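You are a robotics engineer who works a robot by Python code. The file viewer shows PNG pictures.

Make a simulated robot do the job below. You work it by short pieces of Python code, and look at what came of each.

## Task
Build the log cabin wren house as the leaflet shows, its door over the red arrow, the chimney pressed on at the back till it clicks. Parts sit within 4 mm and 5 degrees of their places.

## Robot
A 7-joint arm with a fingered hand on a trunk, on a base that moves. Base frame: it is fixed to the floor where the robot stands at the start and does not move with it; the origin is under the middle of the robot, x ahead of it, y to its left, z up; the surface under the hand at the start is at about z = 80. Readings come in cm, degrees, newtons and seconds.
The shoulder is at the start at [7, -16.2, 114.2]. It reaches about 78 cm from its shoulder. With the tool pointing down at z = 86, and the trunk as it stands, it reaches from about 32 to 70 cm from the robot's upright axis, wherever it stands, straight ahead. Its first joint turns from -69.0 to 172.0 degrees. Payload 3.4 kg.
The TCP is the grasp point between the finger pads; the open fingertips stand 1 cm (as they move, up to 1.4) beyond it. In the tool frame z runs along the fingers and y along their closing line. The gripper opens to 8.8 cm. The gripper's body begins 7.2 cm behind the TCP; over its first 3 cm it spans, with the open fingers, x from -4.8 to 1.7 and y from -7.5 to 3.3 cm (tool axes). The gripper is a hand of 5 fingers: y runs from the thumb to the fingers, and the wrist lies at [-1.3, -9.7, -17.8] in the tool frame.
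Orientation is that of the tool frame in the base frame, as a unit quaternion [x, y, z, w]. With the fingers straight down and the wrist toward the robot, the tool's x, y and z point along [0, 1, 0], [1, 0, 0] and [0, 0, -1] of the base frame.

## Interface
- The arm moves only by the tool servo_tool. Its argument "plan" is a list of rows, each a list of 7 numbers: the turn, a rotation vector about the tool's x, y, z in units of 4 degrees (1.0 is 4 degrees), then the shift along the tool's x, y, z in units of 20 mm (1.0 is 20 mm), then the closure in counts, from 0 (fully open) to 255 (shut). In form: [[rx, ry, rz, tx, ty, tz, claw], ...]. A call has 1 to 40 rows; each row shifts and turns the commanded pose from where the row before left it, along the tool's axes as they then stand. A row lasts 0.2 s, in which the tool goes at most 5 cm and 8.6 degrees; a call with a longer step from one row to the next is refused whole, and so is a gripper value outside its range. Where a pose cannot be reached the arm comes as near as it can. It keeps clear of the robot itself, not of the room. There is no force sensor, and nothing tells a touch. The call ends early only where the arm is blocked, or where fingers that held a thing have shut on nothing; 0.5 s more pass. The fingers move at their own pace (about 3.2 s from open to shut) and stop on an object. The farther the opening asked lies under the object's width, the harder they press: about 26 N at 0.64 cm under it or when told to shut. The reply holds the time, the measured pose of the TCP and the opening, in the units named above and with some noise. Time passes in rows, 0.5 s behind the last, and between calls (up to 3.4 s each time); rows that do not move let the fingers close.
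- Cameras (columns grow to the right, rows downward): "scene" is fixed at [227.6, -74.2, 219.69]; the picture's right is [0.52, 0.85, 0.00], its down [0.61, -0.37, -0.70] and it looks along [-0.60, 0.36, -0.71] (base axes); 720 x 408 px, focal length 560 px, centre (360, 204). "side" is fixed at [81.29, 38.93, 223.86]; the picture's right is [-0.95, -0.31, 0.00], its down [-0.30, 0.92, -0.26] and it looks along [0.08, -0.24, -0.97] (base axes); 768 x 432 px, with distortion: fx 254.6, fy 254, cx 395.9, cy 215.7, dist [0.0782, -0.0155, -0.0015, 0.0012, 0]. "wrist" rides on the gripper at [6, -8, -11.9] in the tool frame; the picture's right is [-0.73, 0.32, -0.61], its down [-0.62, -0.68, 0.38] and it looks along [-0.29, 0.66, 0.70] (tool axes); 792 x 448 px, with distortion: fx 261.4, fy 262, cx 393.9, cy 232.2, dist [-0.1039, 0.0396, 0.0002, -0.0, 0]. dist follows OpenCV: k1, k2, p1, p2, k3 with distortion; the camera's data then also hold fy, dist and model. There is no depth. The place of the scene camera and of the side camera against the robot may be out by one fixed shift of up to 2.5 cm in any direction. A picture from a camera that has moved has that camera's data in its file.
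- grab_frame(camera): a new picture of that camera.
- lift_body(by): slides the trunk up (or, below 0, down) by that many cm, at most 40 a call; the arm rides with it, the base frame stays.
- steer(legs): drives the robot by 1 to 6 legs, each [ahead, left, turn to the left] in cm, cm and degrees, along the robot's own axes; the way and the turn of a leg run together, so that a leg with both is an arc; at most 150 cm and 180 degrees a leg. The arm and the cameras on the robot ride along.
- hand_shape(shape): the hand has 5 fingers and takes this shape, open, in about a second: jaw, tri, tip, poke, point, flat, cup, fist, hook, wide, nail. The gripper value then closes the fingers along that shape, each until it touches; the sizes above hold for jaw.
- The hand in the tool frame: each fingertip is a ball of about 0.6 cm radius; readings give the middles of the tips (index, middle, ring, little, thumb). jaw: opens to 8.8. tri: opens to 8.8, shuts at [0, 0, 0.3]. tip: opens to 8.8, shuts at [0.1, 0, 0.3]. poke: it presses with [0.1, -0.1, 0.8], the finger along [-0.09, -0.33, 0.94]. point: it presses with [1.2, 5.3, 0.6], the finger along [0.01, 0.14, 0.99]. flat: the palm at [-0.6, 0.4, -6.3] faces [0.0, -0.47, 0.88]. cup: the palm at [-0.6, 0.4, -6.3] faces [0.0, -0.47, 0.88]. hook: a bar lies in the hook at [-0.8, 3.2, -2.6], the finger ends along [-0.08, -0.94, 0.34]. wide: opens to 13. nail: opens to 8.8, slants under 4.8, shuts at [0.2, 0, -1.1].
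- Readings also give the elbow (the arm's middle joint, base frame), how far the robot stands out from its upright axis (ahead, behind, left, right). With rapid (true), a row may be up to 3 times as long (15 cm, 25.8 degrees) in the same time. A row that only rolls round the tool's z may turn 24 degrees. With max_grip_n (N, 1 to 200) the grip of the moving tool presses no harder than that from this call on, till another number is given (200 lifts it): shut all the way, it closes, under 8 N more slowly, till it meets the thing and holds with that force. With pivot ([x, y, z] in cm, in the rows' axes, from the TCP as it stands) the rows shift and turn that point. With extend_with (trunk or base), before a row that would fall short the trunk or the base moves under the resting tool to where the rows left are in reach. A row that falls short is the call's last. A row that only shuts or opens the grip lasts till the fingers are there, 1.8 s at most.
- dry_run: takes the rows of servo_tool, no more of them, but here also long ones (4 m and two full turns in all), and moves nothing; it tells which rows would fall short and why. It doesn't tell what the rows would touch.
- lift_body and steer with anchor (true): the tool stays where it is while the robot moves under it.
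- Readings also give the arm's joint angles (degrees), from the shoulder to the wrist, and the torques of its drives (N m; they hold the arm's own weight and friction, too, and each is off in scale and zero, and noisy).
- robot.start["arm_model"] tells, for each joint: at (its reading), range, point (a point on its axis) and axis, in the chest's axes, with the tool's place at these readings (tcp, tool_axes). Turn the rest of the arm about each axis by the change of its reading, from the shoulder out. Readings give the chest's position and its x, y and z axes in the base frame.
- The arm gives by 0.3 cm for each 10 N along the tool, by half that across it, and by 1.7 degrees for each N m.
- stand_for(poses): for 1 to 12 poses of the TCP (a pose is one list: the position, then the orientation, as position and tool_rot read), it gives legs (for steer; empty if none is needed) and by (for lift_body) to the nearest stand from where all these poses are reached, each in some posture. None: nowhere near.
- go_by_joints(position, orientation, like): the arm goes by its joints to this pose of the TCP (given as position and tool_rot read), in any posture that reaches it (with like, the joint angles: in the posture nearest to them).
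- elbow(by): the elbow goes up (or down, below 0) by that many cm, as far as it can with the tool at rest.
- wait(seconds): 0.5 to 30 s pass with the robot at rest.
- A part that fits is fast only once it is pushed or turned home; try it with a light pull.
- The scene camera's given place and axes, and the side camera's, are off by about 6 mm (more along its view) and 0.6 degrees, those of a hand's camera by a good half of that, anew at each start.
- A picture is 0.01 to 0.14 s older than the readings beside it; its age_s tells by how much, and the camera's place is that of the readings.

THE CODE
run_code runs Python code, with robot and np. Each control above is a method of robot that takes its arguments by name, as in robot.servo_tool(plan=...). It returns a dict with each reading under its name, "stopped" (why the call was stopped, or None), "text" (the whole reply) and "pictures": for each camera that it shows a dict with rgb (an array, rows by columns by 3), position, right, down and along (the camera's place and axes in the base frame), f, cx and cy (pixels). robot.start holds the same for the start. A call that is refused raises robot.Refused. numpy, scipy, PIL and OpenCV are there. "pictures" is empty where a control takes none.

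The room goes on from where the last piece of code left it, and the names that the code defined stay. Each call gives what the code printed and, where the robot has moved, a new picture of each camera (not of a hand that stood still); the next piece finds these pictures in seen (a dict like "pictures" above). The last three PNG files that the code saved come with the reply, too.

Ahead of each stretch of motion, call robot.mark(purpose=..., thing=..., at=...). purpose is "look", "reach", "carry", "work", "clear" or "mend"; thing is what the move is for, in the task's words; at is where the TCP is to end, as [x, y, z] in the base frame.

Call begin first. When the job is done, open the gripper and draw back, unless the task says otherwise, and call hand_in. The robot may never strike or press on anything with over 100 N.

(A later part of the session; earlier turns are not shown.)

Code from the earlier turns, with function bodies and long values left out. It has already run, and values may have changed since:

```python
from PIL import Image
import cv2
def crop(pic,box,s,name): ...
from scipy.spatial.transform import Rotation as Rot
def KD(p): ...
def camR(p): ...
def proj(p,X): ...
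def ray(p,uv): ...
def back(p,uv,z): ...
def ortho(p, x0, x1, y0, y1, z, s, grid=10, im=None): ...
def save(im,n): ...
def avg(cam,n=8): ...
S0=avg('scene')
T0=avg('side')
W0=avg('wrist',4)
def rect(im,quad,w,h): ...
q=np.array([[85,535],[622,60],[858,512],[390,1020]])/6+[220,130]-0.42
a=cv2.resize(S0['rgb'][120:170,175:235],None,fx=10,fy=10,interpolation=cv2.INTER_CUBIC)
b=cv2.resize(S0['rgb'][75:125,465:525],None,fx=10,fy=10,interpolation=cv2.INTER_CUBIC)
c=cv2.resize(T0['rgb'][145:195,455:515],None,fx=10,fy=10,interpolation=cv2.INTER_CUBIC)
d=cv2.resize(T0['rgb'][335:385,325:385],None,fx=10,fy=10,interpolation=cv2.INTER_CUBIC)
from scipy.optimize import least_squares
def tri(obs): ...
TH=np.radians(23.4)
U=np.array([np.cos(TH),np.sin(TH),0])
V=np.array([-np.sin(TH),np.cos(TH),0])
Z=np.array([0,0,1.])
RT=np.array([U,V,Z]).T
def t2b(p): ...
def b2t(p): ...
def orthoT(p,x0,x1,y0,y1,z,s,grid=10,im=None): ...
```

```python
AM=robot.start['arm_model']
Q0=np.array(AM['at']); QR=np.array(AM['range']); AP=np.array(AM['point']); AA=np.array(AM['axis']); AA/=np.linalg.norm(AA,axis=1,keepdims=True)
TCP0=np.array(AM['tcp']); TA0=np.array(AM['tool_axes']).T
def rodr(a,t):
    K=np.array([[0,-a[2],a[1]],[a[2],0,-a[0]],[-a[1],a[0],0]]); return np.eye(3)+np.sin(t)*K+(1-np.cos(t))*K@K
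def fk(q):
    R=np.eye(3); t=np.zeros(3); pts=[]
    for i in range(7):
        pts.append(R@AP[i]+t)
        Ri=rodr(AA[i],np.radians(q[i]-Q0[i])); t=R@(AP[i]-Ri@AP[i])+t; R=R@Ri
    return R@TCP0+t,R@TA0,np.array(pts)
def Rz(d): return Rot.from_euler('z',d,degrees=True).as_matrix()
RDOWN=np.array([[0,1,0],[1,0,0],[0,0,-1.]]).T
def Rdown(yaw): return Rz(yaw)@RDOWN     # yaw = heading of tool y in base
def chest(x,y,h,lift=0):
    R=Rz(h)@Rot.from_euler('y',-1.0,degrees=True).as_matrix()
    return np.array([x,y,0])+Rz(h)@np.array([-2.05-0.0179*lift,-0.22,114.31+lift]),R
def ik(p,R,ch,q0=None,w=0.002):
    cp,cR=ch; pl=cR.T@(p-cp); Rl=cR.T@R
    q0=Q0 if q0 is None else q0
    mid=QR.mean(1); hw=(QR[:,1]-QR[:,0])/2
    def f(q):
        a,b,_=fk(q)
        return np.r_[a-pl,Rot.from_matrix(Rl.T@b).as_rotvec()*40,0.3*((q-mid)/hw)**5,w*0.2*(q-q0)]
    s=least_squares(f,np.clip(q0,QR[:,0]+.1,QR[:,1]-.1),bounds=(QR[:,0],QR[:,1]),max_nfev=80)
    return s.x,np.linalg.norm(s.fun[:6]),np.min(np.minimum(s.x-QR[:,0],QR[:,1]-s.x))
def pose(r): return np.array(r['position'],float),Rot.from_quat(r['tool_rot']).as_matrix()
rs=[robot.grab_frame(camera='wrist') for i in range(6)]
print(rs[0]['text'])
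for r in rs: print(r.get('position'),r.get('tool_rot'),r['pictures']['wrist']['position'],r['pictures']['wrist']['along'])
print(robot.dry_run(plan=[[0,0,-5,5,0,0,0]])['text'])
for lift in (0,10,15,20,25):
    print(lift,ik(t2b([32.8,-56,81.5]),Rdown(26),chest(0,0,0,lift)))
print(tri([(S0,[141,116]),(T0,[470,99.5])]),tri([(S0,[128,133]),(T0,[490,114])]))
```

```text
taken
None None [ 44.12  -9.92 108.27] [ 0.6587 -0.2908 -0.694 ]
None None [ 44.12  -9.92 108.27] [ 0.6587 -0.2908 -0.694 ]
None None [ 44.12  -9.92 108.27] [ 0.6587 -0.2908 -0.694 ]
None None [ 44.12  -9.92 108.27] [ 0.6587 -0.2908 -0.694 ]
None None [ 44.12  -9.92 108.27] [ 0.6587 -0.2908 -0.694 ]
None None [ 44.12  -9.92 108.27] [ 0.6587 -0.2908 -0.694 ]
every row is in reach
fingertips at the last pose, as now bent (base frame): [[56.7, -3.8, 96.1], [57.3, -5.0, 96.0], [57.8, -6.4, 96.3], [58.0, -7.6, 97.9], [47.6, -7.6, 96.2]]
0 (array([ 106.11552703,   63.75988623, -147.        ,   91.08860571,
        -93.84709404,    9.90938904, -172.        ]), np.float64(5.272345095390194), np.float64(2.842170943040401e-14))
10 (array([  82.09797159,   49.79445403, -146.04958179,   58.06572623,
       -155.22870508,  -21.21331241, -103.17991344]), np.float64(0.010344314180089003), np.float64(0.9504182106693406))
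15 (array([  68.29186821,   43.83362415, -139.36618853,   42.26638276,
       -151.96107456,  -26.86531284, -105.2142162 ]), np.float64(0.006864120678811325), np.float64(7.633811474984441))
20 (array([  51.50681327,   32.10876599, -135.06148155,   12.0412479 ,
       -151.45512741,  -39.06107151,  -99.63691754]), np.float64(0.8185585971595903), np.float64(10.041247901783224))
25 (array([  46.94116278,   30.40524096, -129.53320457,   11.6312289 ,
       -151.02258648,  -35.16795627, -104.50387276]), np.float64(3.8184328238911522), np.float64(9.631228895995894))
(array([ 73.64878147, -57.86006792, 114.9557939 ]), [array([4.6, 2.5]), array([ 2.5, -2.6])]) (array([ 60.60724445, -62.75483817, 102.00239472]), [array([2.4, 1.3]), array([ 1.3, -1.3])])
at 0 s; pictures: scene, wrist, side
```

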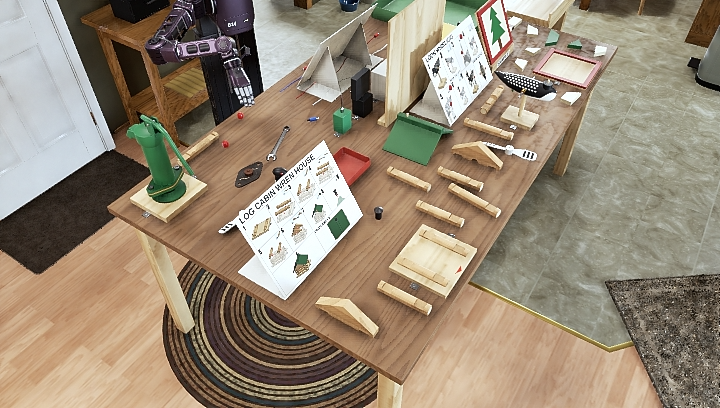

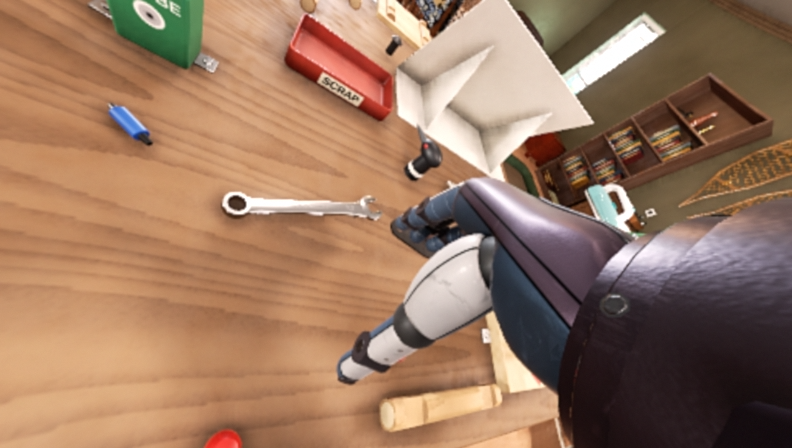

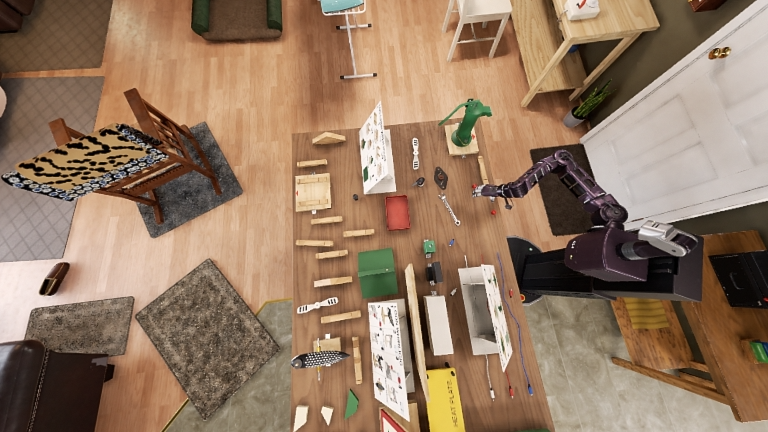

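```python
import time
rng=np.random.default_rng(0)
def sols(p,R,ch,n=12):
    out=[]
    for i in range(n):
        q0=Q0 if i==0 else rng.uniform(QR[:,0],QR[:,1])*0.8
        q,e,m=ik(p,R,ch,q0,w=0)
        if e<0.1 and not any(np.abs(q-o[0]).max()<15 for o in out): out.append((q,m))
    return sorted(out,key=lambda o:-o[1])
np.set_printoptions(precision=2,suppress=True,linewidth=160)
t=time.time()
for lift in (0,10,20):
  for yaw in (0,45,90):
    for p in ([45,-16,82],[45,-16,100]):
        ch=chest(0,0,0,lift)
        print(lift,yaw,p)
        for q,m in sols(np.array(p,float),Rdown(yaw),ch,8): print('     ',q.round(0),round(m),'elbow',(ch[1]@fk(q)[2][3]+ch[0]).round(0))
print(time.time()-t)
```

```text
0 0 [45, -16, 82]
      [  79.   55. -109.  125.   28.  -66.   90.] 15 elbow [ 26. -40. 109.]
      [  78.   55. -109.  125. -152.   66.  -91.] 12 elbow [ 26. -40. 109.]
0 0 [45, -16, 100]
      [ 123.   56. -121.  132. -116.   67.  -97.] 12 elbow [ 24. -40. 124.]
      [-43. 132.  40. 132.  64. -55.  89.] 12 elbow [ 23. -38. 129.]
      [ -43.  132.   40.  132. -116.   55.  -91.] 12 elbow [ 23. -38. 129.]
0 45 [45, -16, 82]
      [ 48.  61. -68. 114.  62. -47.   7.] 30 elbow [ 21. -42. 104.]
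      [  89.   60. -120.  114. -122.   27. -154.] 18 elbow [ 25. -42. 113.]
      [  20.   45.  -25.  114. -123.   71.  171.] 1 elbow [ 17. -37.  94.]
      [108. -18. 147. 114. 122.  67.  27.] 0 elbow [ 36.  -8. 121.]
0 45 [45, -16, 100]
      [101.  67. -96. 121.  89. -55.  12.] 23 elbow [ 22. -43. 117.]
      [-40. 126.  33. 121. 103. -30.   8.] 21 elbow [ 21. -40. 127.]
      [ 102.   67.  -97.  121.  -91.   55. -168.] 4 elbow [ 22. -43. 117.]
      [-29. 144.  11. 121. -29.  10. 147.] 3 elbow [ 22. -34. 135.]
      [140. -18. 147. 121.  94.  63.  48.] 0 elbow [ 28.  -8. 136.]
0 90 [45, -16, 82]
      [ 73.  55. -94.  95. -67.  52. 115.] 29 elbow [ 26. -40. 108.]
0 90 [45, -16, 100]
      [ 110.   58. -110.  102.  -50.   62.  123.] 19 elbow [ 25. -41. 120.]
      [ 105.   59. -103.  102.  127.  -64.  -55.] 17 elbow [ 25. -41. 118.]
      [-48. 133.  36. 102. -26.  50. 104.] 14 elbow [ 25. -38. 127.]
      [133. -12. 147. 102.  67.  79.  31.] 0 elbow [ 31. -11. 133.]
10 0 [45, -16, 82]
      [ 52.  51. -93. 110.  14. -60.  84.] 21 elbow [ 24. -38. 110.]
      [  7.  29. -26. 110.  10. -70.  35.] 11 elbow [ 13. -30.  97.]
10 0 [45, -16, 100]
      [ 100.   56. -117.  131. -137.   67.  -91.] 13 elbow [ 26. -40. 126.]
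      [ 100.   56. -117.  131.   43.  -67.   89.] 13 elbow [ 26. -40. 126.]
10 45 [45, -16, 82]
      [ 28.  51. -55. 100.  56. -43.  -6.] 38 elbow [ 18. -39. 106.]
      [  71.   53. -116.  100. -137.   18. -147.] 25 elbow [ 26. -39. 116.]
      [  10.   32.  -18.  100. -131.   65.  154.] 16 elbow [ 14. -32.  98.]
      [ 89. -17. 145. 100. 132.  67.  26.] 2 elbow [ 37.  -9. 121.]
10 45 [45, -16, 100]
      [ 75.  66. -85. 120.  73. -49.  12.] 24 elbow [ 22. -43. 120.]
      [-53. 132.  25. 120.  67. -13.  37.] 13 elbow [ 26. -38. 135.]
      [  98.   64. -114.  120. -106.   38. -163.] 9 elbow [ 23. -43. 125.]
      [122. -18. 147. 120. 111.  65.  34.] 0 elbow [ 33.  -8. 138.]
10 90 [45, -16, 82]
      [ 57.  48. -88.  80. -69.  48. 103.] 33 elbow [ 26. -37. 112.]
      [ 52.  48. -80.  80. 106. -52. -75.] 29 elbow [ 25. -37. 111.]
      [ 87. -11. 143.  80.  96.  72.  14.] 4 elbow [ 37. -12. 120.]
10 90 [45, -16, 100]
      [  89.   58. -101.  100.  -60.   56.  120.] 25 elbow [ 26. -41. 123.]
      [ 84.  58. -95. 100. 117. -58. -59.] 23 elbow [ 25. -41. 122.]
      [-60. 137.  29. 100. -18.  37.  89.] 6 elbow [ 28. -36. 134.]
20 0 [45, -16, 82]
      [ 24.  39. -65.  89.   4. -49.  68.] 32 elbow [ 18. -34. 111.]
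      [ 11.  30. -41.  89.   4. -50.  46.] 31 elbow [ 14. -30. 107.]
20 0 [45, -16, 100]
      [  73.   54. -106.  122.   25.  -65.   89.] 16 elbow [ 26. -40. 128.]
      [  73.   54. -106.  122. -155.   65.  -92.] 9 elbow [ 26. -40. 127.]
20 45 [45, -16, 82]
      [ 33.  43. -72.  79.  63. -24. -15.] 57 elbow [ 20. -35. 114.]
      [ 15.  33. -36.  79.  57. -41. -33.] 40 elbow [ 16. -32. 109.]
      [  56.   43. -111.   79. -141.    7. -148.] 23 elbow [ 26. -35. 120.]
      [ 70. -16. 138.  79. 141.  64.  31.] 7 elbow [ 34. -10. 121.]
20 45 [45, -16, 100]
      [ 50.  60. -73. 111.  61. -43.   8.] 33 elbow [ 21. -42. 123.]
      [  87.   58. -121.  111. -125.   25. -152.] 20 elbow [ 25. -41. 132.]
20 90 [45, -16, 82]
      [ 47.  35. -84.  55. -62.  48.  83.] 33 elbow [ 26. -32. 116.]
      [ 41.  34. -71.  55. 106. -53. -94.] 28 elbow [ 25. -31. 114.]
      [ 66.  -8. 133.  55. 107.  72.  23.] 9 elbow [ 34. -14. 120.]
20 90 [45, -16, 100]
      [ 70.  54. -93.  92. -67.  51. 112.] 30 elbow [ 26. -39. 127.]
      [ 65.  54. -86.  92. 110. -54. -66.] 27 elbow [ 25. -39. 126.]
      [102. -11. 146.  92.  88.  73.  15.] 1 elbow [ 37. -12. 138.]
7.6174633502960205
at 0 s; pictures: none, as the robot has not moved
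```

```python
ch=chest(0,0,0.1,10)
QF=np.array([52,51,-93,110,14,-60,84.])
e1=back(W0,[[360+165/6-0.4,350+388/6-0.4]],81.5)[0]; e2=back(W0,[[360+830/6-0.4,350+272/6-0.4]],82)[0]
print(b2t(e1),b2t(e2),np.linalg.norm(e1-e2),np.degrees(np.arctan2(*(e1-e2)[[1,0]]))-90)
cH=(e1+e2)/2
for z in (82,92,100):
    print(z)
    for q,m in sols(np.r_[cH[:2],z],Rdown(26),ch,10): print('     ',q.round(0),round(m),'elbow',(ch[1]@fk(q)[2][3]+ch[0]).round(0))
qg,e,m=ik(np.r_[cH[:2],97],Rdown(26),ch,QF); print(qg,e,m)
for s in np.linspace(0,1,11):
    p,R,pts=fk(Q0+(qg-Q0)*s); print(b2t(ch[1]@p+ch[0]).round(0),b2t(ch[1]@(p+R@[6,-8,-11.9])+ch[0]).round(0),b2t(ch[1]@pts[3]+ch[0]).round(0))
print('pump',b2t([73.6,-57.9,115]),b2t([60.6,-62.8,102]))
crop(S0,(110,0,290,220),5,'a.png'); crop(T0,(430,80,720,320),4,'b.png')
```

```text
[ 32.64 -46.26  81.5 ] [ 33.61 -66.84  82.  ] 20.604317054102808 26.11050253068359
82
      [ 60.  58. -95.  56. -49.  27. 123.] 49 elbow [ 23. -41. 114.]
      [ 34.  51. -39.  56.  89. -45. -46.] 36 elbow [ 20. -39. 108.]
      [ 74.  12. 125.  56. 126.  67.  62.] 14 elbow [ 35. -25. 115.]
      [  82.   49. -147.   56. -156.  -23. -101.] 0 elbow [ 28. -39. 119.]
92
      [ 49.  66. -59.  73.  95. -45. -30.] 36 elbow [ 19. -43. 116.]
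100
      [ 70.  72. -76.  80. 100. -50. -25.] 31 elbow [ 19. -45. 121.]
      [108.  10. 130.  80.  99.  67.  61.] 14 elbow [ 36. -24. 132.]
      [ -53.  139.   -7.   80. -142.  -28.  -99.] 8 elbow [ 27. -37. 136.]
[ 60.26  70.05 -67.49  78.01  97.25 -48.07 -26.22] 0.0002739308254530291 32.92561818189348
[ 43. -36. 105.] [ 38. -27. 117.] [ 11. -46. 120.]
[ 42. -30. 105.] [ 39. -28. 120.] [ 10. -46. 120.]
[ 43. -26. 108.] [ 40. -31. 123.] [  9. -47. 119.]
[ 45. -26. 114.] [ 41. -37. 124.] [  8. -47. 119.]
[ 48. -31. 119.] [ 42. -44. 123.] [  7. -47. 119.]
[ 51. -39. 121.] [ 40. -51. 119.] [  5. -48. 119.]
[ 51. -49. 119.] [ 37. -55. 114.] [  4. -48. 118.]
[ 48. -57. 113.] [ 33. -56. 109.] [  3. -48. 118.]
[ 43. -61. 106.] [ 29. -55. 107.] [  2. -48. 118.]
[ 38. -61. 100.] [ 27. -52. 107.] [  1. -48. 118.]
[ 33. -57.  97.] [ 25. -51. 109.] [ -0. -48. 119.]
pump [ 44.55 -82.37 115.  ] [ 30.68 -81.7  102.  ]
at 0 s; pictures: a.png, b.png
```

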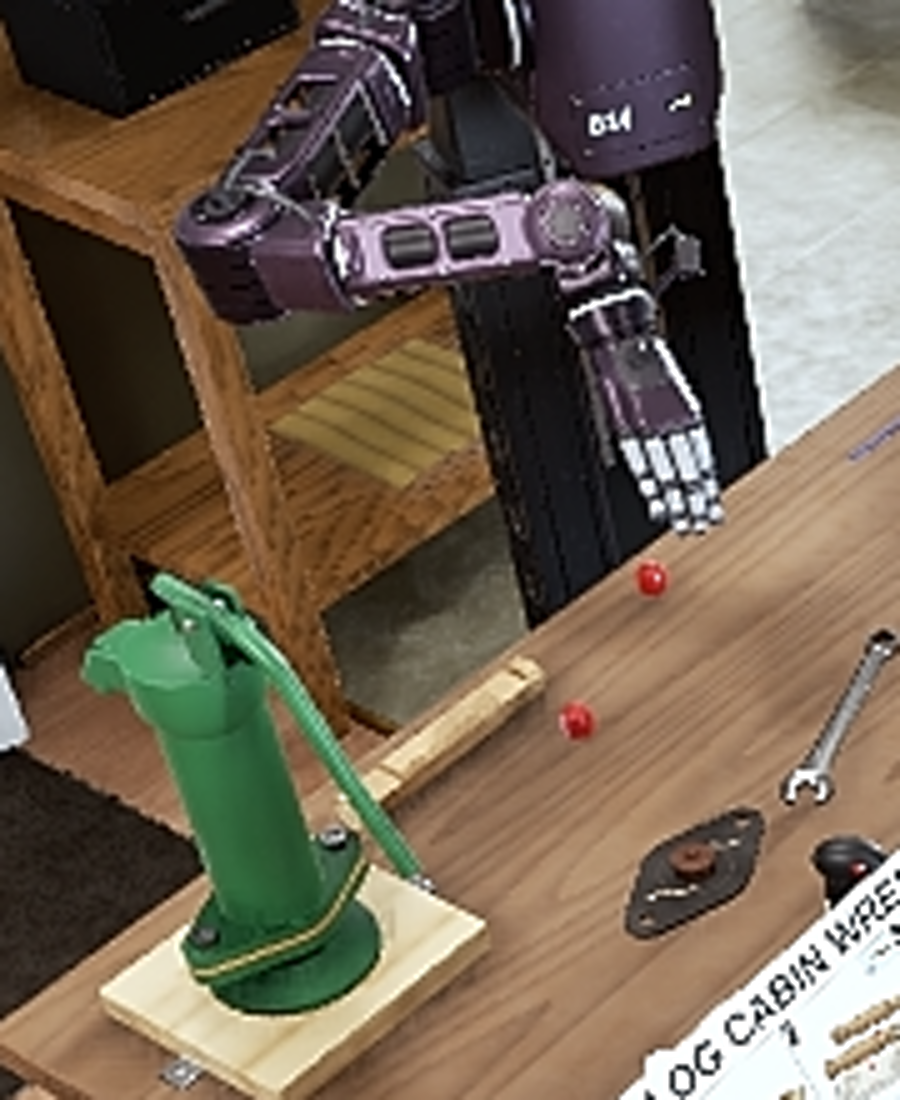

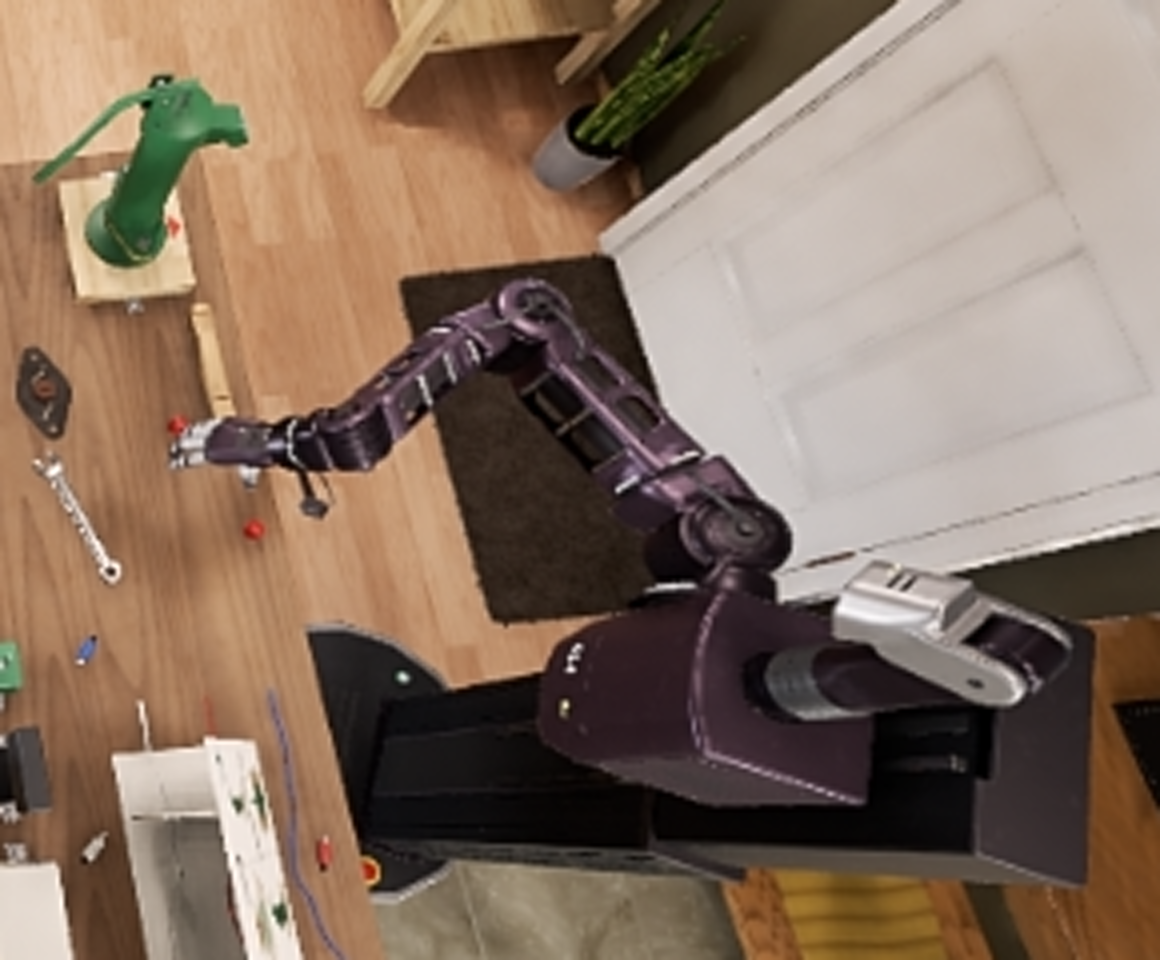

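```python
LOG=[]
def show(r):
    global last
    last=r
    p,R=pose(r); 
    print('t',r['time'],'stop',r['stopped'],'| p',p,'T',b2t(p),'yaw %.2f'%np.degrees(np.arctan2(R[1,1],R[0,1])),'zax',R[:,2].round(3).tolist(),'w',r['gripper_width'])
    print('   q',r['joint angles'],'base',r['robot x, y, heading'],'chest',r['chest position'])
    return r
PICS={'w0':W0}
def snap(name,n=3):
    p=avg('wrist',n); p['r']={k:v for k,v in last.items() if k!='pictures'}; PICS[name]=p; return p
W0['r']={k:v for k,v in robot.start.items() if k!='pictures'}
tgt=np.r_[cH[:2],96]
robot.mark(purpose='reach',thing='long log by the pump',at=[float(cH[0]),float(cH[1]),82.])
show(robot.lift_body(by=10))
show(robot.hand_shape(shape='tri'))
r=show(robot.go_by_joints(position=tgt.tolist(),orientation=Rot.from_matrix(Rdown(26)).as_quat().tolist(),like=qg.tolist()))
print(r['text']); print(tgt)
snap('h1');
```

```text
t 1.9 stop None | p [ 52.03 -16.07 106.24] T [ 41.37 -35.41 106.24] yaw -0.08 zax [0.004, -0.001, -1.0] w 8.78
   q [77.3, 49.5, -75.4, 110.0, -127.3, 78.8, -119.9] base [-0.03, 0.01, 0.1] chest [-2.13, -0.19, 124.46]
t 2.8 stop None | p [ 52.13 -16.06 106.41] T [ 41.46 -35.44 106.41] yaw -0.08 zax [0.007, -0.001, -1.0] w 8.64
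   q [77.4, 49.4, -75.3, 110.1, -127.3, 78.9, -119.8] base [-0.03, 0.01, 0.1] chest [-2.15, -0.17, 124.46]
t 8.1 stop None | p [ 52.8  -38.73  96.1 ] T [ 33.08 -56.51  96.1 ] yaw 26.09 zax [-0.001, 0.003, -1.0] w 8.64
   q [57.7, 64.6, -64.2, 71.0, 95.8, -49.5, -29.1] base [-0.03, 0.01, 0.1] chest [-2.27, -0.22, 124.62]
time: 8.1
position: [52.8, -38.73, 96.1]
tool_rot: [0.529, 0.848, 0.001, -0.001]
gripper_width: 8.64
shape: tri
fingertips: [[0.74, 4.91, 0.28], [-0.73, 4.98, 0.34], [-2.14, -0.6, -4.65], [-3.02, -0.65, -5.21], [0.01, -5.02, 0.15]]
joint angles: [57.7, 64.6, -64.2, 71.0, 95.8, -49.5, -29.1]
joint torques: [9.67, 4.63, 5.17, 0.58, 0.3, 0.26, -0.01]
elbow: [20.93, -42.96, 116.99]
trunk travel left (down, up): [-72.8, 21.2]
robot x, y, heading: [-0.03, 0.01, 0.1]
stands out: [59.3, 26.5, 26.1, 50.7]
chest position: [-2.27, -0.22, 124.62]
chest axes: [[0.9998, -0.0001, 0.018], [0.0, 1.0, 0.0024], [-0.018, -0.0024, 0.9998]]
[ 52.86 -38.74  96.  ]
at 8 s; pictures: scene, wrist, side
```

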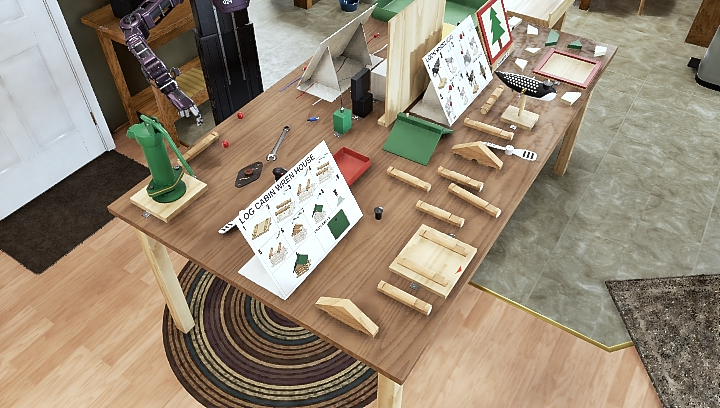

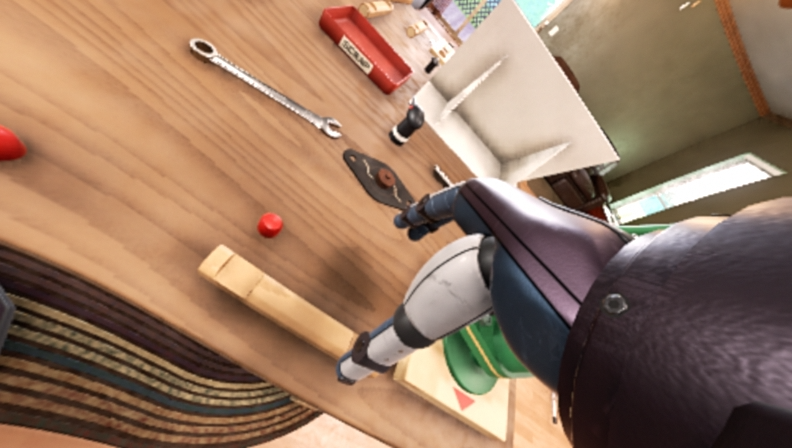

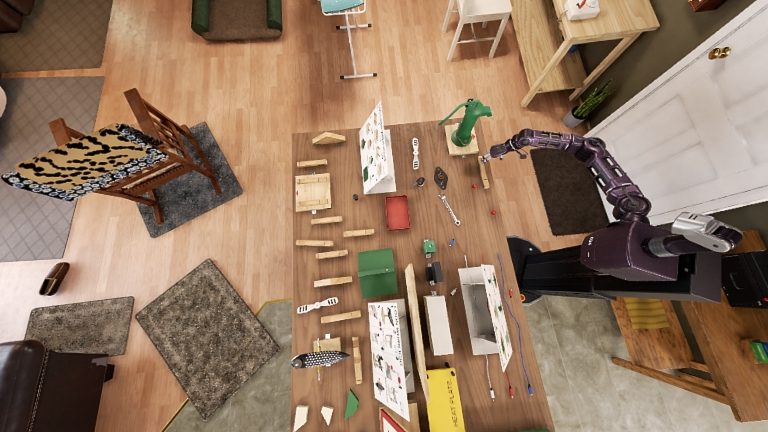

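```python
H1=PICS['h1']
save(np.hstack([orthoT(p,22,95,-75,-20,80,10,grid=5) for p in (W0,H1)]),'a.png')
save(np.vstack([orthoT(p,27,39,-70,-42,82.4,40,grid=1) for p in (W0,H1)]),'b.png')
crop(H1,(185,230,405,400),5,'c.png')
```

```text
at 8 s; pictures: a.png, b.png, c.png
```

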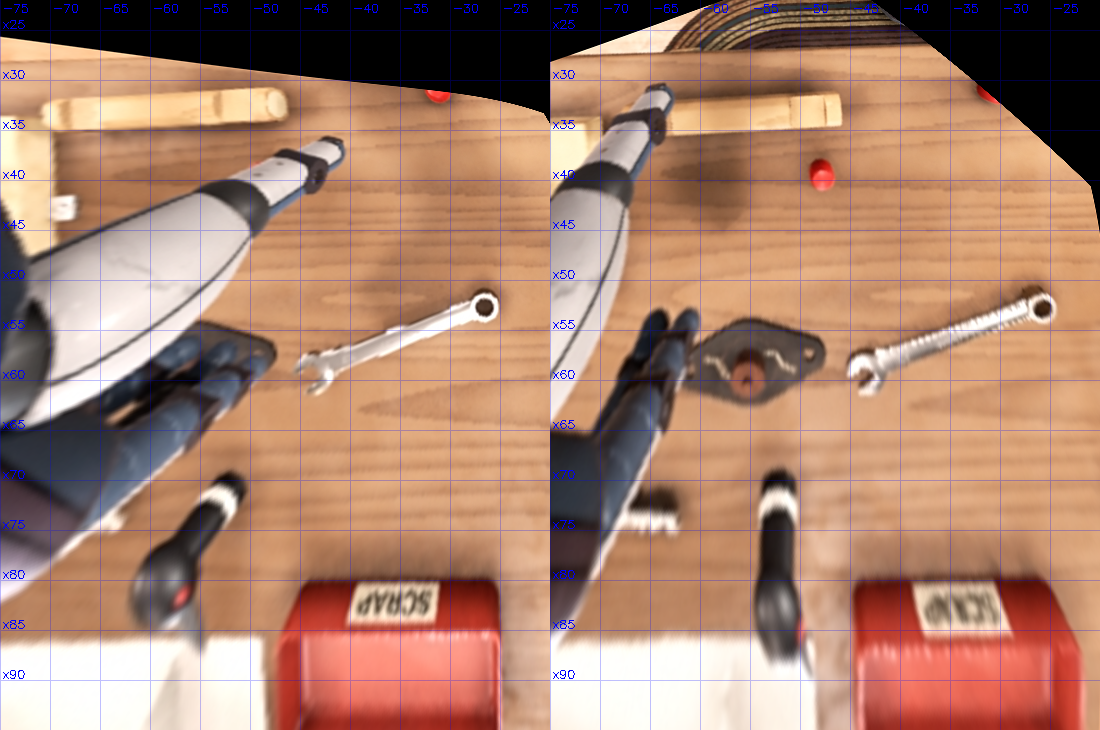

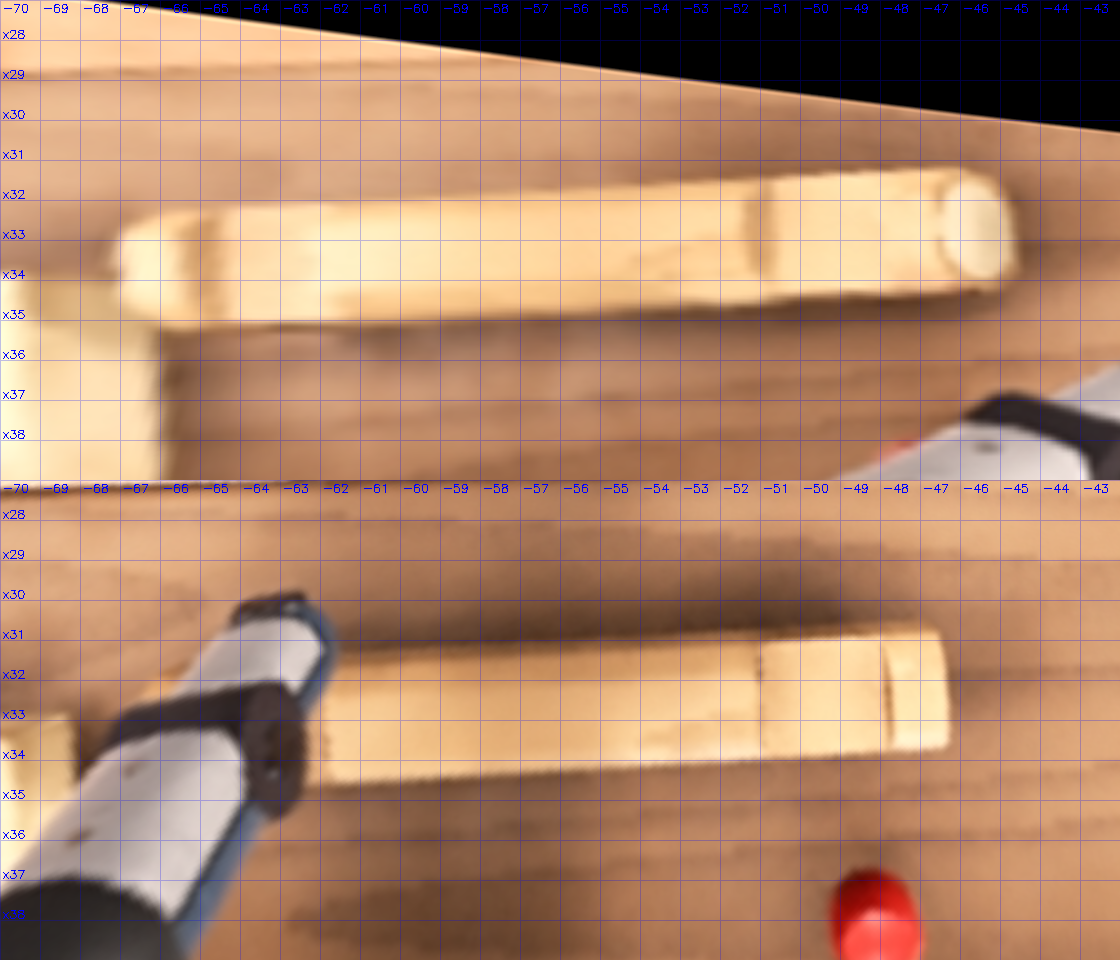

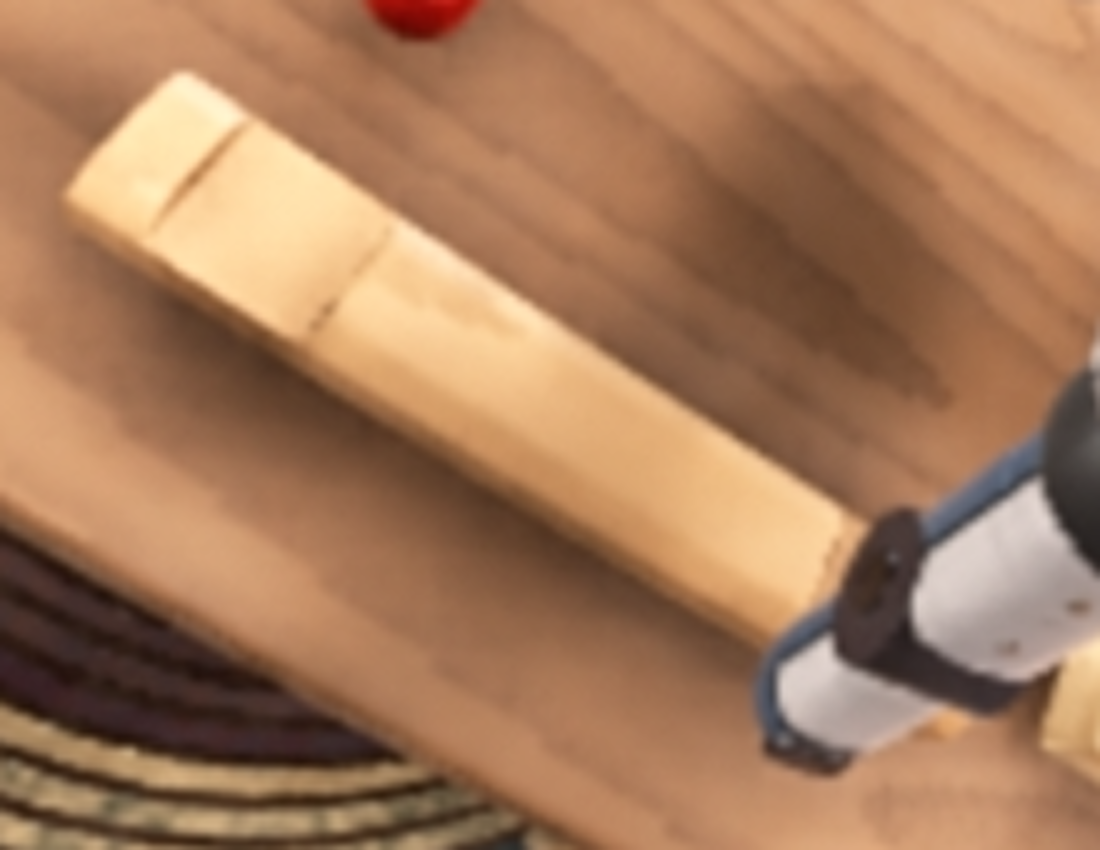

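```python
def bandpass(o,s,lo=0.12,hi=0.6):
    g=np.log(o.astype(np.float32).mean(2)+10)
    return cv2.GaussianBlur(g,(0,0),lo*s)-cv2.GaussianBlur(g,(0,0),hi*s)
def tablemask(o,s):
    f=cv2.GaussianBlur(o.astype(np.float32),(0,0),1)+1
    rg=f[...,1]/f[...,0]; bg=f[...,2]/f[...,1]
    m=(rg>0.6)&(rg<0.82)&(bg>0.62)&(bg<0.88)&(f[...,0]>80)&(f[...,0]<240)
    m&=np.abs(bandpass(o,s))<0.09
    return cv2.erode(m.astype(np.uint8),np.ones((int(1.2*s)|1,)*2,np.uint8))>0
def matches(pa,pb,box,z=80,s=8,win=4.0,step=2.5,ncc=0.75,maxd=1.0,lo=0.12):
    x0,x1,y0,y1=box
    oa=orthoT(pa,*box,z,s,0); ob=orthoT(pb,*box,z,s,0)
    A=bandpass(oa,s,lo); B=bandpass(ob,s,lo); ma=tablemask(oa,s); mb=tablemask(ob,s)
    h=int(win*s/2); d=int(maxd*s); out=[]
    gy,gx=np.gradient(A)
    for r in range(h+d+2,A.shape[0]-h-d-2,int(step*s)):
        for c in range(h+d+2,A.shape[1]-h-d-2,int(step*s)):
            sl=np.s_[r-h:r+h+1,c-h:c+h+1]
            if ma[sl].mean()<0.99 or mb[sl].mean()<0.99: continue
            a=A[sl]; a=(a-a.mean()); sa=a.std(); a=a/sa
            res=cv2.matchTemplate(B[r-h-d:r+h+d+1,c-h-d:c+h+d+1],A[sl],cv2.TM_CCOEFF_NORMED)
            k=np.unravel_index(res.argmax(),res.shape)
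            if res[k]<ncc or min(k)==0 or max(k)==2*d: continue
            dd=np.array([k[0]-d,k[1]-d],float)
            J=np.c_[gy[sl].ravel(),gx[sl].ravel()]/sa; Hh=J.T@J
            for it in range(5):
                b=cv2.getRectSubPix(B,(2*h+1,2*h+1),(float(c+dd[1]),float(r+dd[0]))); b=(b-b.mean())/b.std()
                e=(a-b).ravel(); dd+=np.clip(np.linalg.solve(Hh,J.T@e),-.5,.5)
            cov=np.linalg.inv(Hh)*e.var()*25/s**2+np.eye(2)*0.015**2
            Xa=t2b([x0+r/s,y0+c/s,z]); Xb=t2b([x0+(r+dd[0])/s,y0+(c+dd[1])/s,z])
            out.append((proj(pa,Xa)[0],proj(pb,Xb)[0],np.linalg.cholesky(np.linalg.inv(cov)).T,dd/s))
    return out
def nrm(p,uv):
    K,D=KD(p); n=cv2.undistortPointsIter(np.array(uv,float).reshape(-1,1,2),K,D,None,None,(3,100,1e-9)).reshape(-1,2)
    return np.c_[n,np.ones(len(n))]
HE=np.zeros(6)   # camera-frame rotation (deg) and shift (cm)
def corr(p,he=None,dv=None):
    he=HE if he is None else he
    R=camR(p).T; c=p['position']+R@he[3:]; R=R@Rot.from_rotvec(np.radians(he[:3])).as_matrix()
    if dv is not None:
        c=c+dv[3:]; R=Rot.from_rotvec(np.radians(dv[:3])).as_matrix()@R
    q=dict(p); q['position']=c; q['right'],q['down'],q['along']=R.T; return q
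PAIRS={}
def addpair(a,b,box,**kw):
    m=matches(corr(PICS[a]),corr(PICS[b]),box,**kw)
    if len(m)>=5: PAIRS[a,b]=(nrm(PICS[a],[k[0] for k in m]),nrm(PICS[b],[k[1] for k in m]),np.array([k[2] for k in m]))
    print(a,b,len(m),np.median([k[3] for k in m],0) if m else None)
def calib(sp=0.06,sr=0.1):
    names=sorted({n for k in PAIRS for n in k})
    def f(x):
        cams={n:corr(PICS[n],x[:6],x[7+6*i:13+6*i]) for i,n in enumerate(names)}
        out=[x[:3]/0.4,x[3:6]/0.35,[(x[6]-80)/1.0],(x[7:].reshape(-1,6)/np.r_[[sr]*3,[sp]*3]).ravel()]
        for (a,b),(na,nb,L) in PAIRS.items():
            X=[]
            for n,k in ((na,a),(nb,b)):
                c=cams[k]; d=n@np.array([c['right'],c['down'],c['along']]); X.append(c['position']+d*((x[6]-c['position'][2])/d[:,2])[:,None])
            e=np.einsum('nij,nj->ni',L,b2t(X[0]-X[1])[:,:2]).ravel()
            out.append(np.sign(e)*np.sqrt(4*np.log1p(e*e/4)))
        return np.concatenate(out)
    x0=np.r_[HE,80,np.zeros(6*len(names))]
    s=least_squares(f,x0); C=np.linalg.inv(s.jac.T@s.jac)
    print('he',s.x[:6],'z %.2f'%s.x[6],'sd',np.sqrt(np.diag(C))[:7],'rms %.2f'%np.sqrt(np.mean(s.fun**2)))
    dv={n:s.x[7+6*i:13+6*i] for i,n in enumerate(names)}
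    return s.x[:6],s.x[6],dv
addpair('w0','h1',(27,80,-65,-15),maxd=1.5)
print(calib())
```

```text
w0 h1 90 [-0.32 -0.16]
he [-0.17  0.01  0.14  0.27  0.06  0.16] z 79.77 sd [0.18 0.13 0.2  0.31 0.3  0.35 0.37] rms 0.92
(array([-0.17,  0.01,  0.14,  0.27,  0.06,  0.16]), np.float64(79.76797369453236), {'h1': array([-0.03,  0.06, -0.05,  0.02,  0.01,  0.06]), 'w0': array([ 0.  , -0.06,  0.04, -0.02, -0.01, -0.06])})
at 8 s; pictures: none, as the robot has not moved
```

```python
from scipy.spatial.transform import Slerp
from scipy.ndimage import gaussian_filter1d
CLAW=0
CT=np.array([6,-8,-11.9])
def rows(p0,R0,wps,c0,v=3.6,w=7.0,blend=2.0,nmin=2):
    # wps: list of (p,R,claw); blended, eased path
    Ps=[p0]+[np.array(a[0],float) for a in wps]; Rs=[R0]+[a[1] for a in wps]; Cs=[c0]+[a[2] for a in wps]
    T=[0]
    for i in range(len(wps)):
        vi=wps[i][3] if len(wps[i])>3 else v
        T.append(T[-1]+max(np.linalg.norm(Ps[i+1]-Ps[i])/vi,np.degrees(Rot.from_matrix(Rs[i].T@Rs[i+1]).magnitude())/w,abs(Cs[i+1]-Cs[i])/25,0.05))
    T=np.array(T); N=2000; t=np.linspace(0,T[-1],N)
    rv=np.array([Rot.from_matrix(R@R0.T).as_rotvec() for R in Rs])
    A=np.c_[np.array(Ps),rv,Cs]; X=np.stack([np.interp(t,T,A[:,k]) for k in range(7)],1)
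    if len(wps)>1 and blend>0:
        sg=min(blend/v*0.8/T[-1]*N,N/4.1)
        Xp=np.r_[2*X[0]-X[:0:-1],X,2*X[-1]-X[-2::-1]]; X=gaussian_filter1d(Xp,sg,axis=0)[N-1:2*N-1]
    n=max(nmin,int(np.ceil(T[-1]+1.0)))
    sp=np.ones(n)
    if n>=3: sp[0]=sp[-1]=0.5
    tt=np.cumsum(sp)/sp.sum()*T[-1]
    out=[]; p,R=p0,R0
    for a in tt:
        x=np.array([np.interp(a,t,X[:,k]) for k in range(7)]); Rn=Rot.from_rotvec(x[3:6]).as_matrix()@R0
        out.append([*(np.degrees(Rot.from_matrix(R.T@Rn).as_rotvec())/4).tolist(),*(R.T@(x[:3]-p)/2).tolist(),float(np.clip(round(x[6]),0,255))]); p,R=x[:3],Rn
    return out
def move(wps,dry=False,extra=0,kw={},start=None,**k):
    global CLAW,CMD
    p,R=pose(last) if start is None else start
    pl=rows(p,R,wps,CLAW,**k); pl+=[[0,0,0,0,0,0,pl[-1][6]]]*extra
    d=robot.dry_run(plan=pl)['text']
    if dry or not d.startswith('every row is in reach'): print(len(pl),d); return None
    r=robot.servo_tool(plan=pl,**kw); CLAW=pl[-1][6]; CMD=(np.array(wps[-1][0],float),wps[-1][1])
    show(r); p,R=pose(r); print('   err',p-CMD[0],np.degrees(Rot.from_matrix(R@CMD[1].T).as_rotvec()),len(pl),'rows')
    return r
g=t2b([32.85,-56.3,87.0])
r=move([(g,Rdown(26.2),85)],v=2.5)
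print(r['fingertips'])
snap('h2');
addpair('h1','h2',(27,70,-65,-25)); addpair('w0','h2',(27,70,-65,-25))
print(calib())
save(np.vstack([orthoT(p,27,39,-70,-42,82.2,40,grid=1) for p in (H1,PICS['h2'])]),'b.png')
```

```text
t 9.6 stop None | p [ 52.76 -38.73  86.81] T [ 33.04 -56.5   86.81] yaw 26.09 zax [0.003, -0.007, -1.0] w 5.3
   q [48.2, 57.2, -63.0, 59.5, 99.8, -40.8, -40.7] base [-0.03, 0.01, 0.1] chest [-2.29, -0.21, 124.62]
   err [ 0.25 -0.11 -0.19] [-0.38 -0.17 -0.11] 5 rows
[[0.64, 3.32, 0.4], [-0.62, 3.32, 0.29], [-2.14, -0.62, -4.69], [-2.97, -0.66, -5.36], [-0.02, -2.92, 0.33]]
h1 h2 42 [ 0.01 -0.03]
w0 h2 23 [-0.3  -0.19]
he [-0.15  0.04  0.07  0.26  0.02  0.17] z 79.79 sd [0.17 0.13 0.19 0.29 0.28 0.31 0.35] rms 0.81
(array([-0.15,  0.04,  0.07,  0.26,  0.02,  0.17]), np.float64(79.79490407549501), {'h1': array([ 0.  ,  0.09, -0.04,  0.07,  0.01,  0.06]), 'h2': array([-0.07, -0.03, -0.01, -0.05,  0.  ,  0.01]), 'w0': array([ 0.03, -0.07,  0.04, -0.01, -0.02, -0.07])})
at 10 s; pictures: scene, wrist, side, b.png
```

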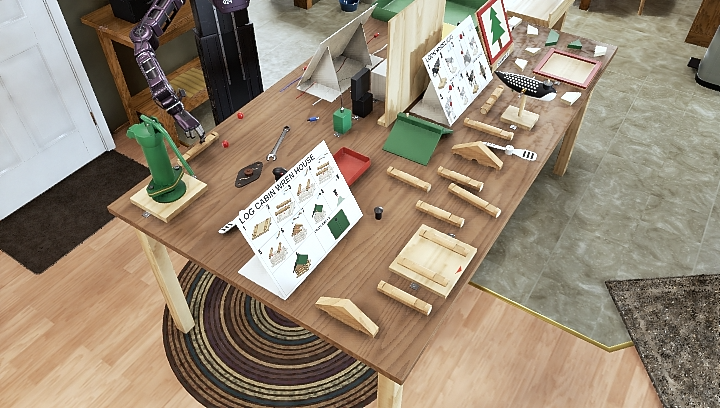

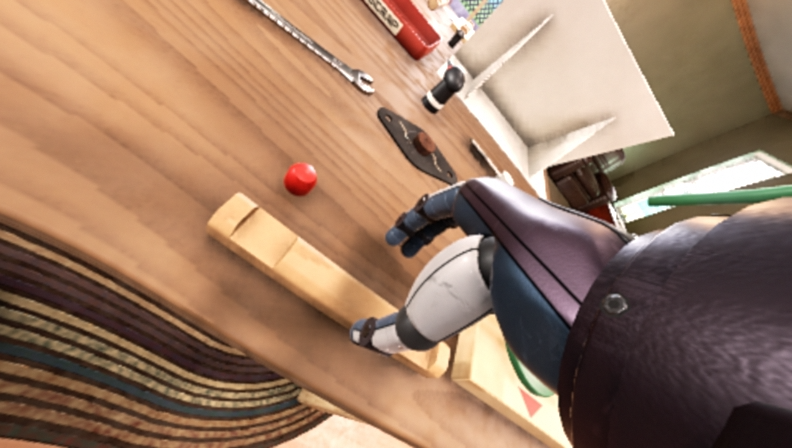

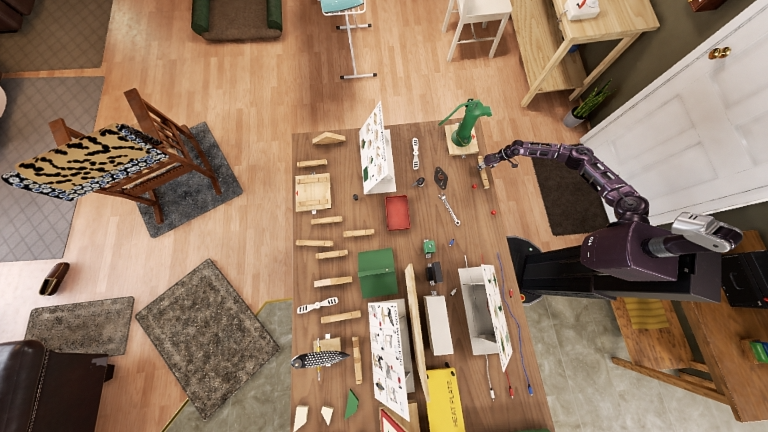

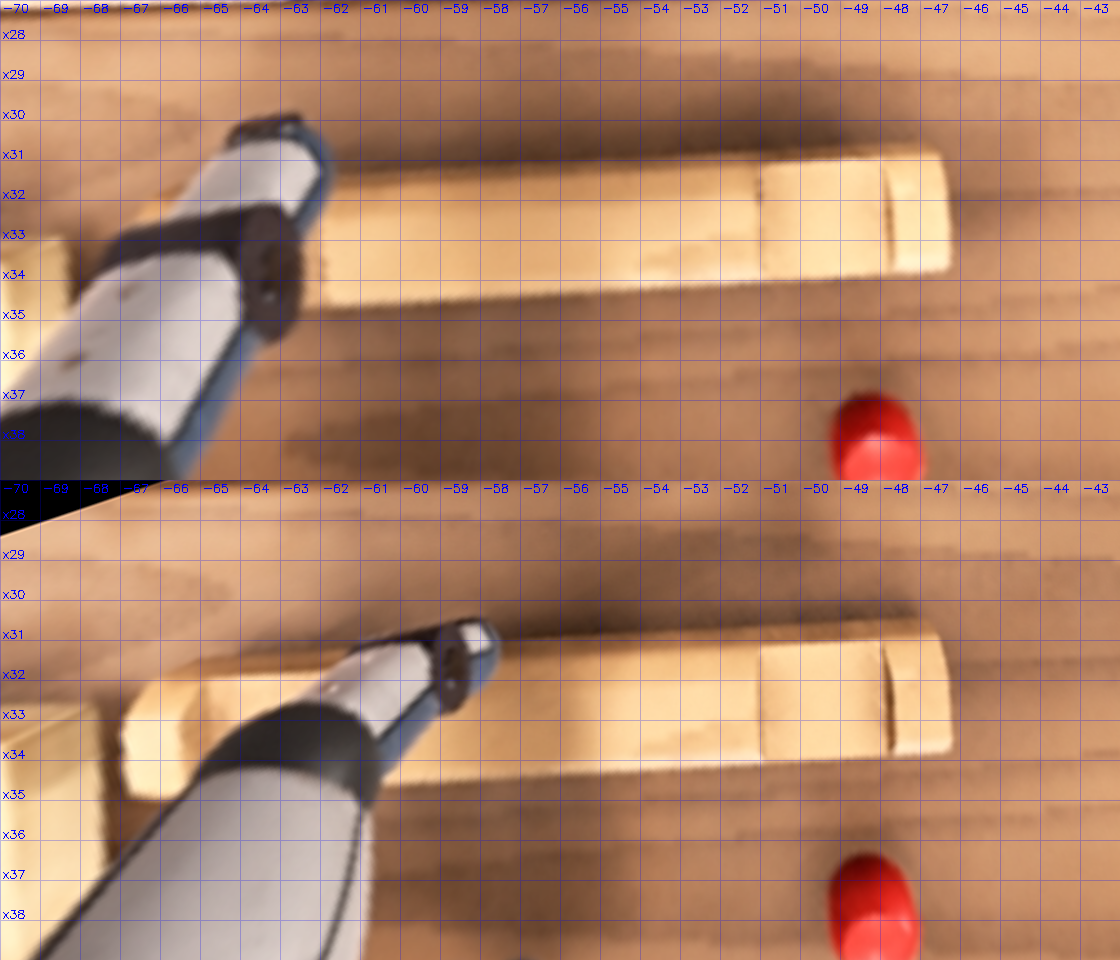

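```python
RC=[];CC=[]
for n in PICS:
    p,R=pose(PICS[n]['r']); RC.append(R.T@camR(PICS[n]).T); CC.append(R.T@(PICS[n]['position']-p))
print(np.array(CC)); RCT=Rot.from_matrix(np.array(RC)).mean().as_matrix(); CT=np.mean(CC,0)
print([np.degrees(Rot.from_matrix(RCT.T@a).as_rotvec()) for a in RC])
def tcp_of(p):
    R=camR(p).T@RCT.T; return p['position']-R@CT,R
def now():
    return tcp_of(robot.grab_frame(camera='wrist')['pictures']['wrist'])
def pp(p,R): print('p',p,'T',b2t(p),'yaw %.2f'%np.degrees(np.arctan2(R[1,1],R[0,1])),'zax',R[:,2].round(4).tolist())
pp(*tcp_of(PICS['h2'])); pp(*tcp_of(seen['wrist'])); pp(*now())
snap('h2b',4)
print(np.abs(PICS['h2b']['rgb'].astype(int)-PICS['h2']['rgb']).mean())
crop(PICS['h2b'],(195,180,335,300),8,'a.png'); crop(PICS['h2b'],(340,290,470,390),8,'b.png')
```

```text
[[  6.04  -7.98 -11.82]
 [  6.09  -8.05 -11.72]
 [  6.03  -8.03 -11.82]]
[array([-0.03, -0.06,  0.01]), array([-0.04,  0.15, -0.08]), array([ 0.07, -0.09,  0.08])]
p [ 52.75 -38.73  86.83] T [ 33.03 -56.49  86.83] yaw 26.11 zax [0.0022, -0.0043, -1.0]
p [ 52.75 -38.73  86.83] T [ 33.03 -56.49  86.83] yaw 26.11 zax [0.0022, -0.0043, -1.0]
p [ 52.75 -38.73  86.83] T [ 33.03 -56.49  86.83] yaw 26.11 zax [0.0022, -0.0043, -1.0]
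1.7387472192159692
at 10 s; pictures: a.png, b.png
```

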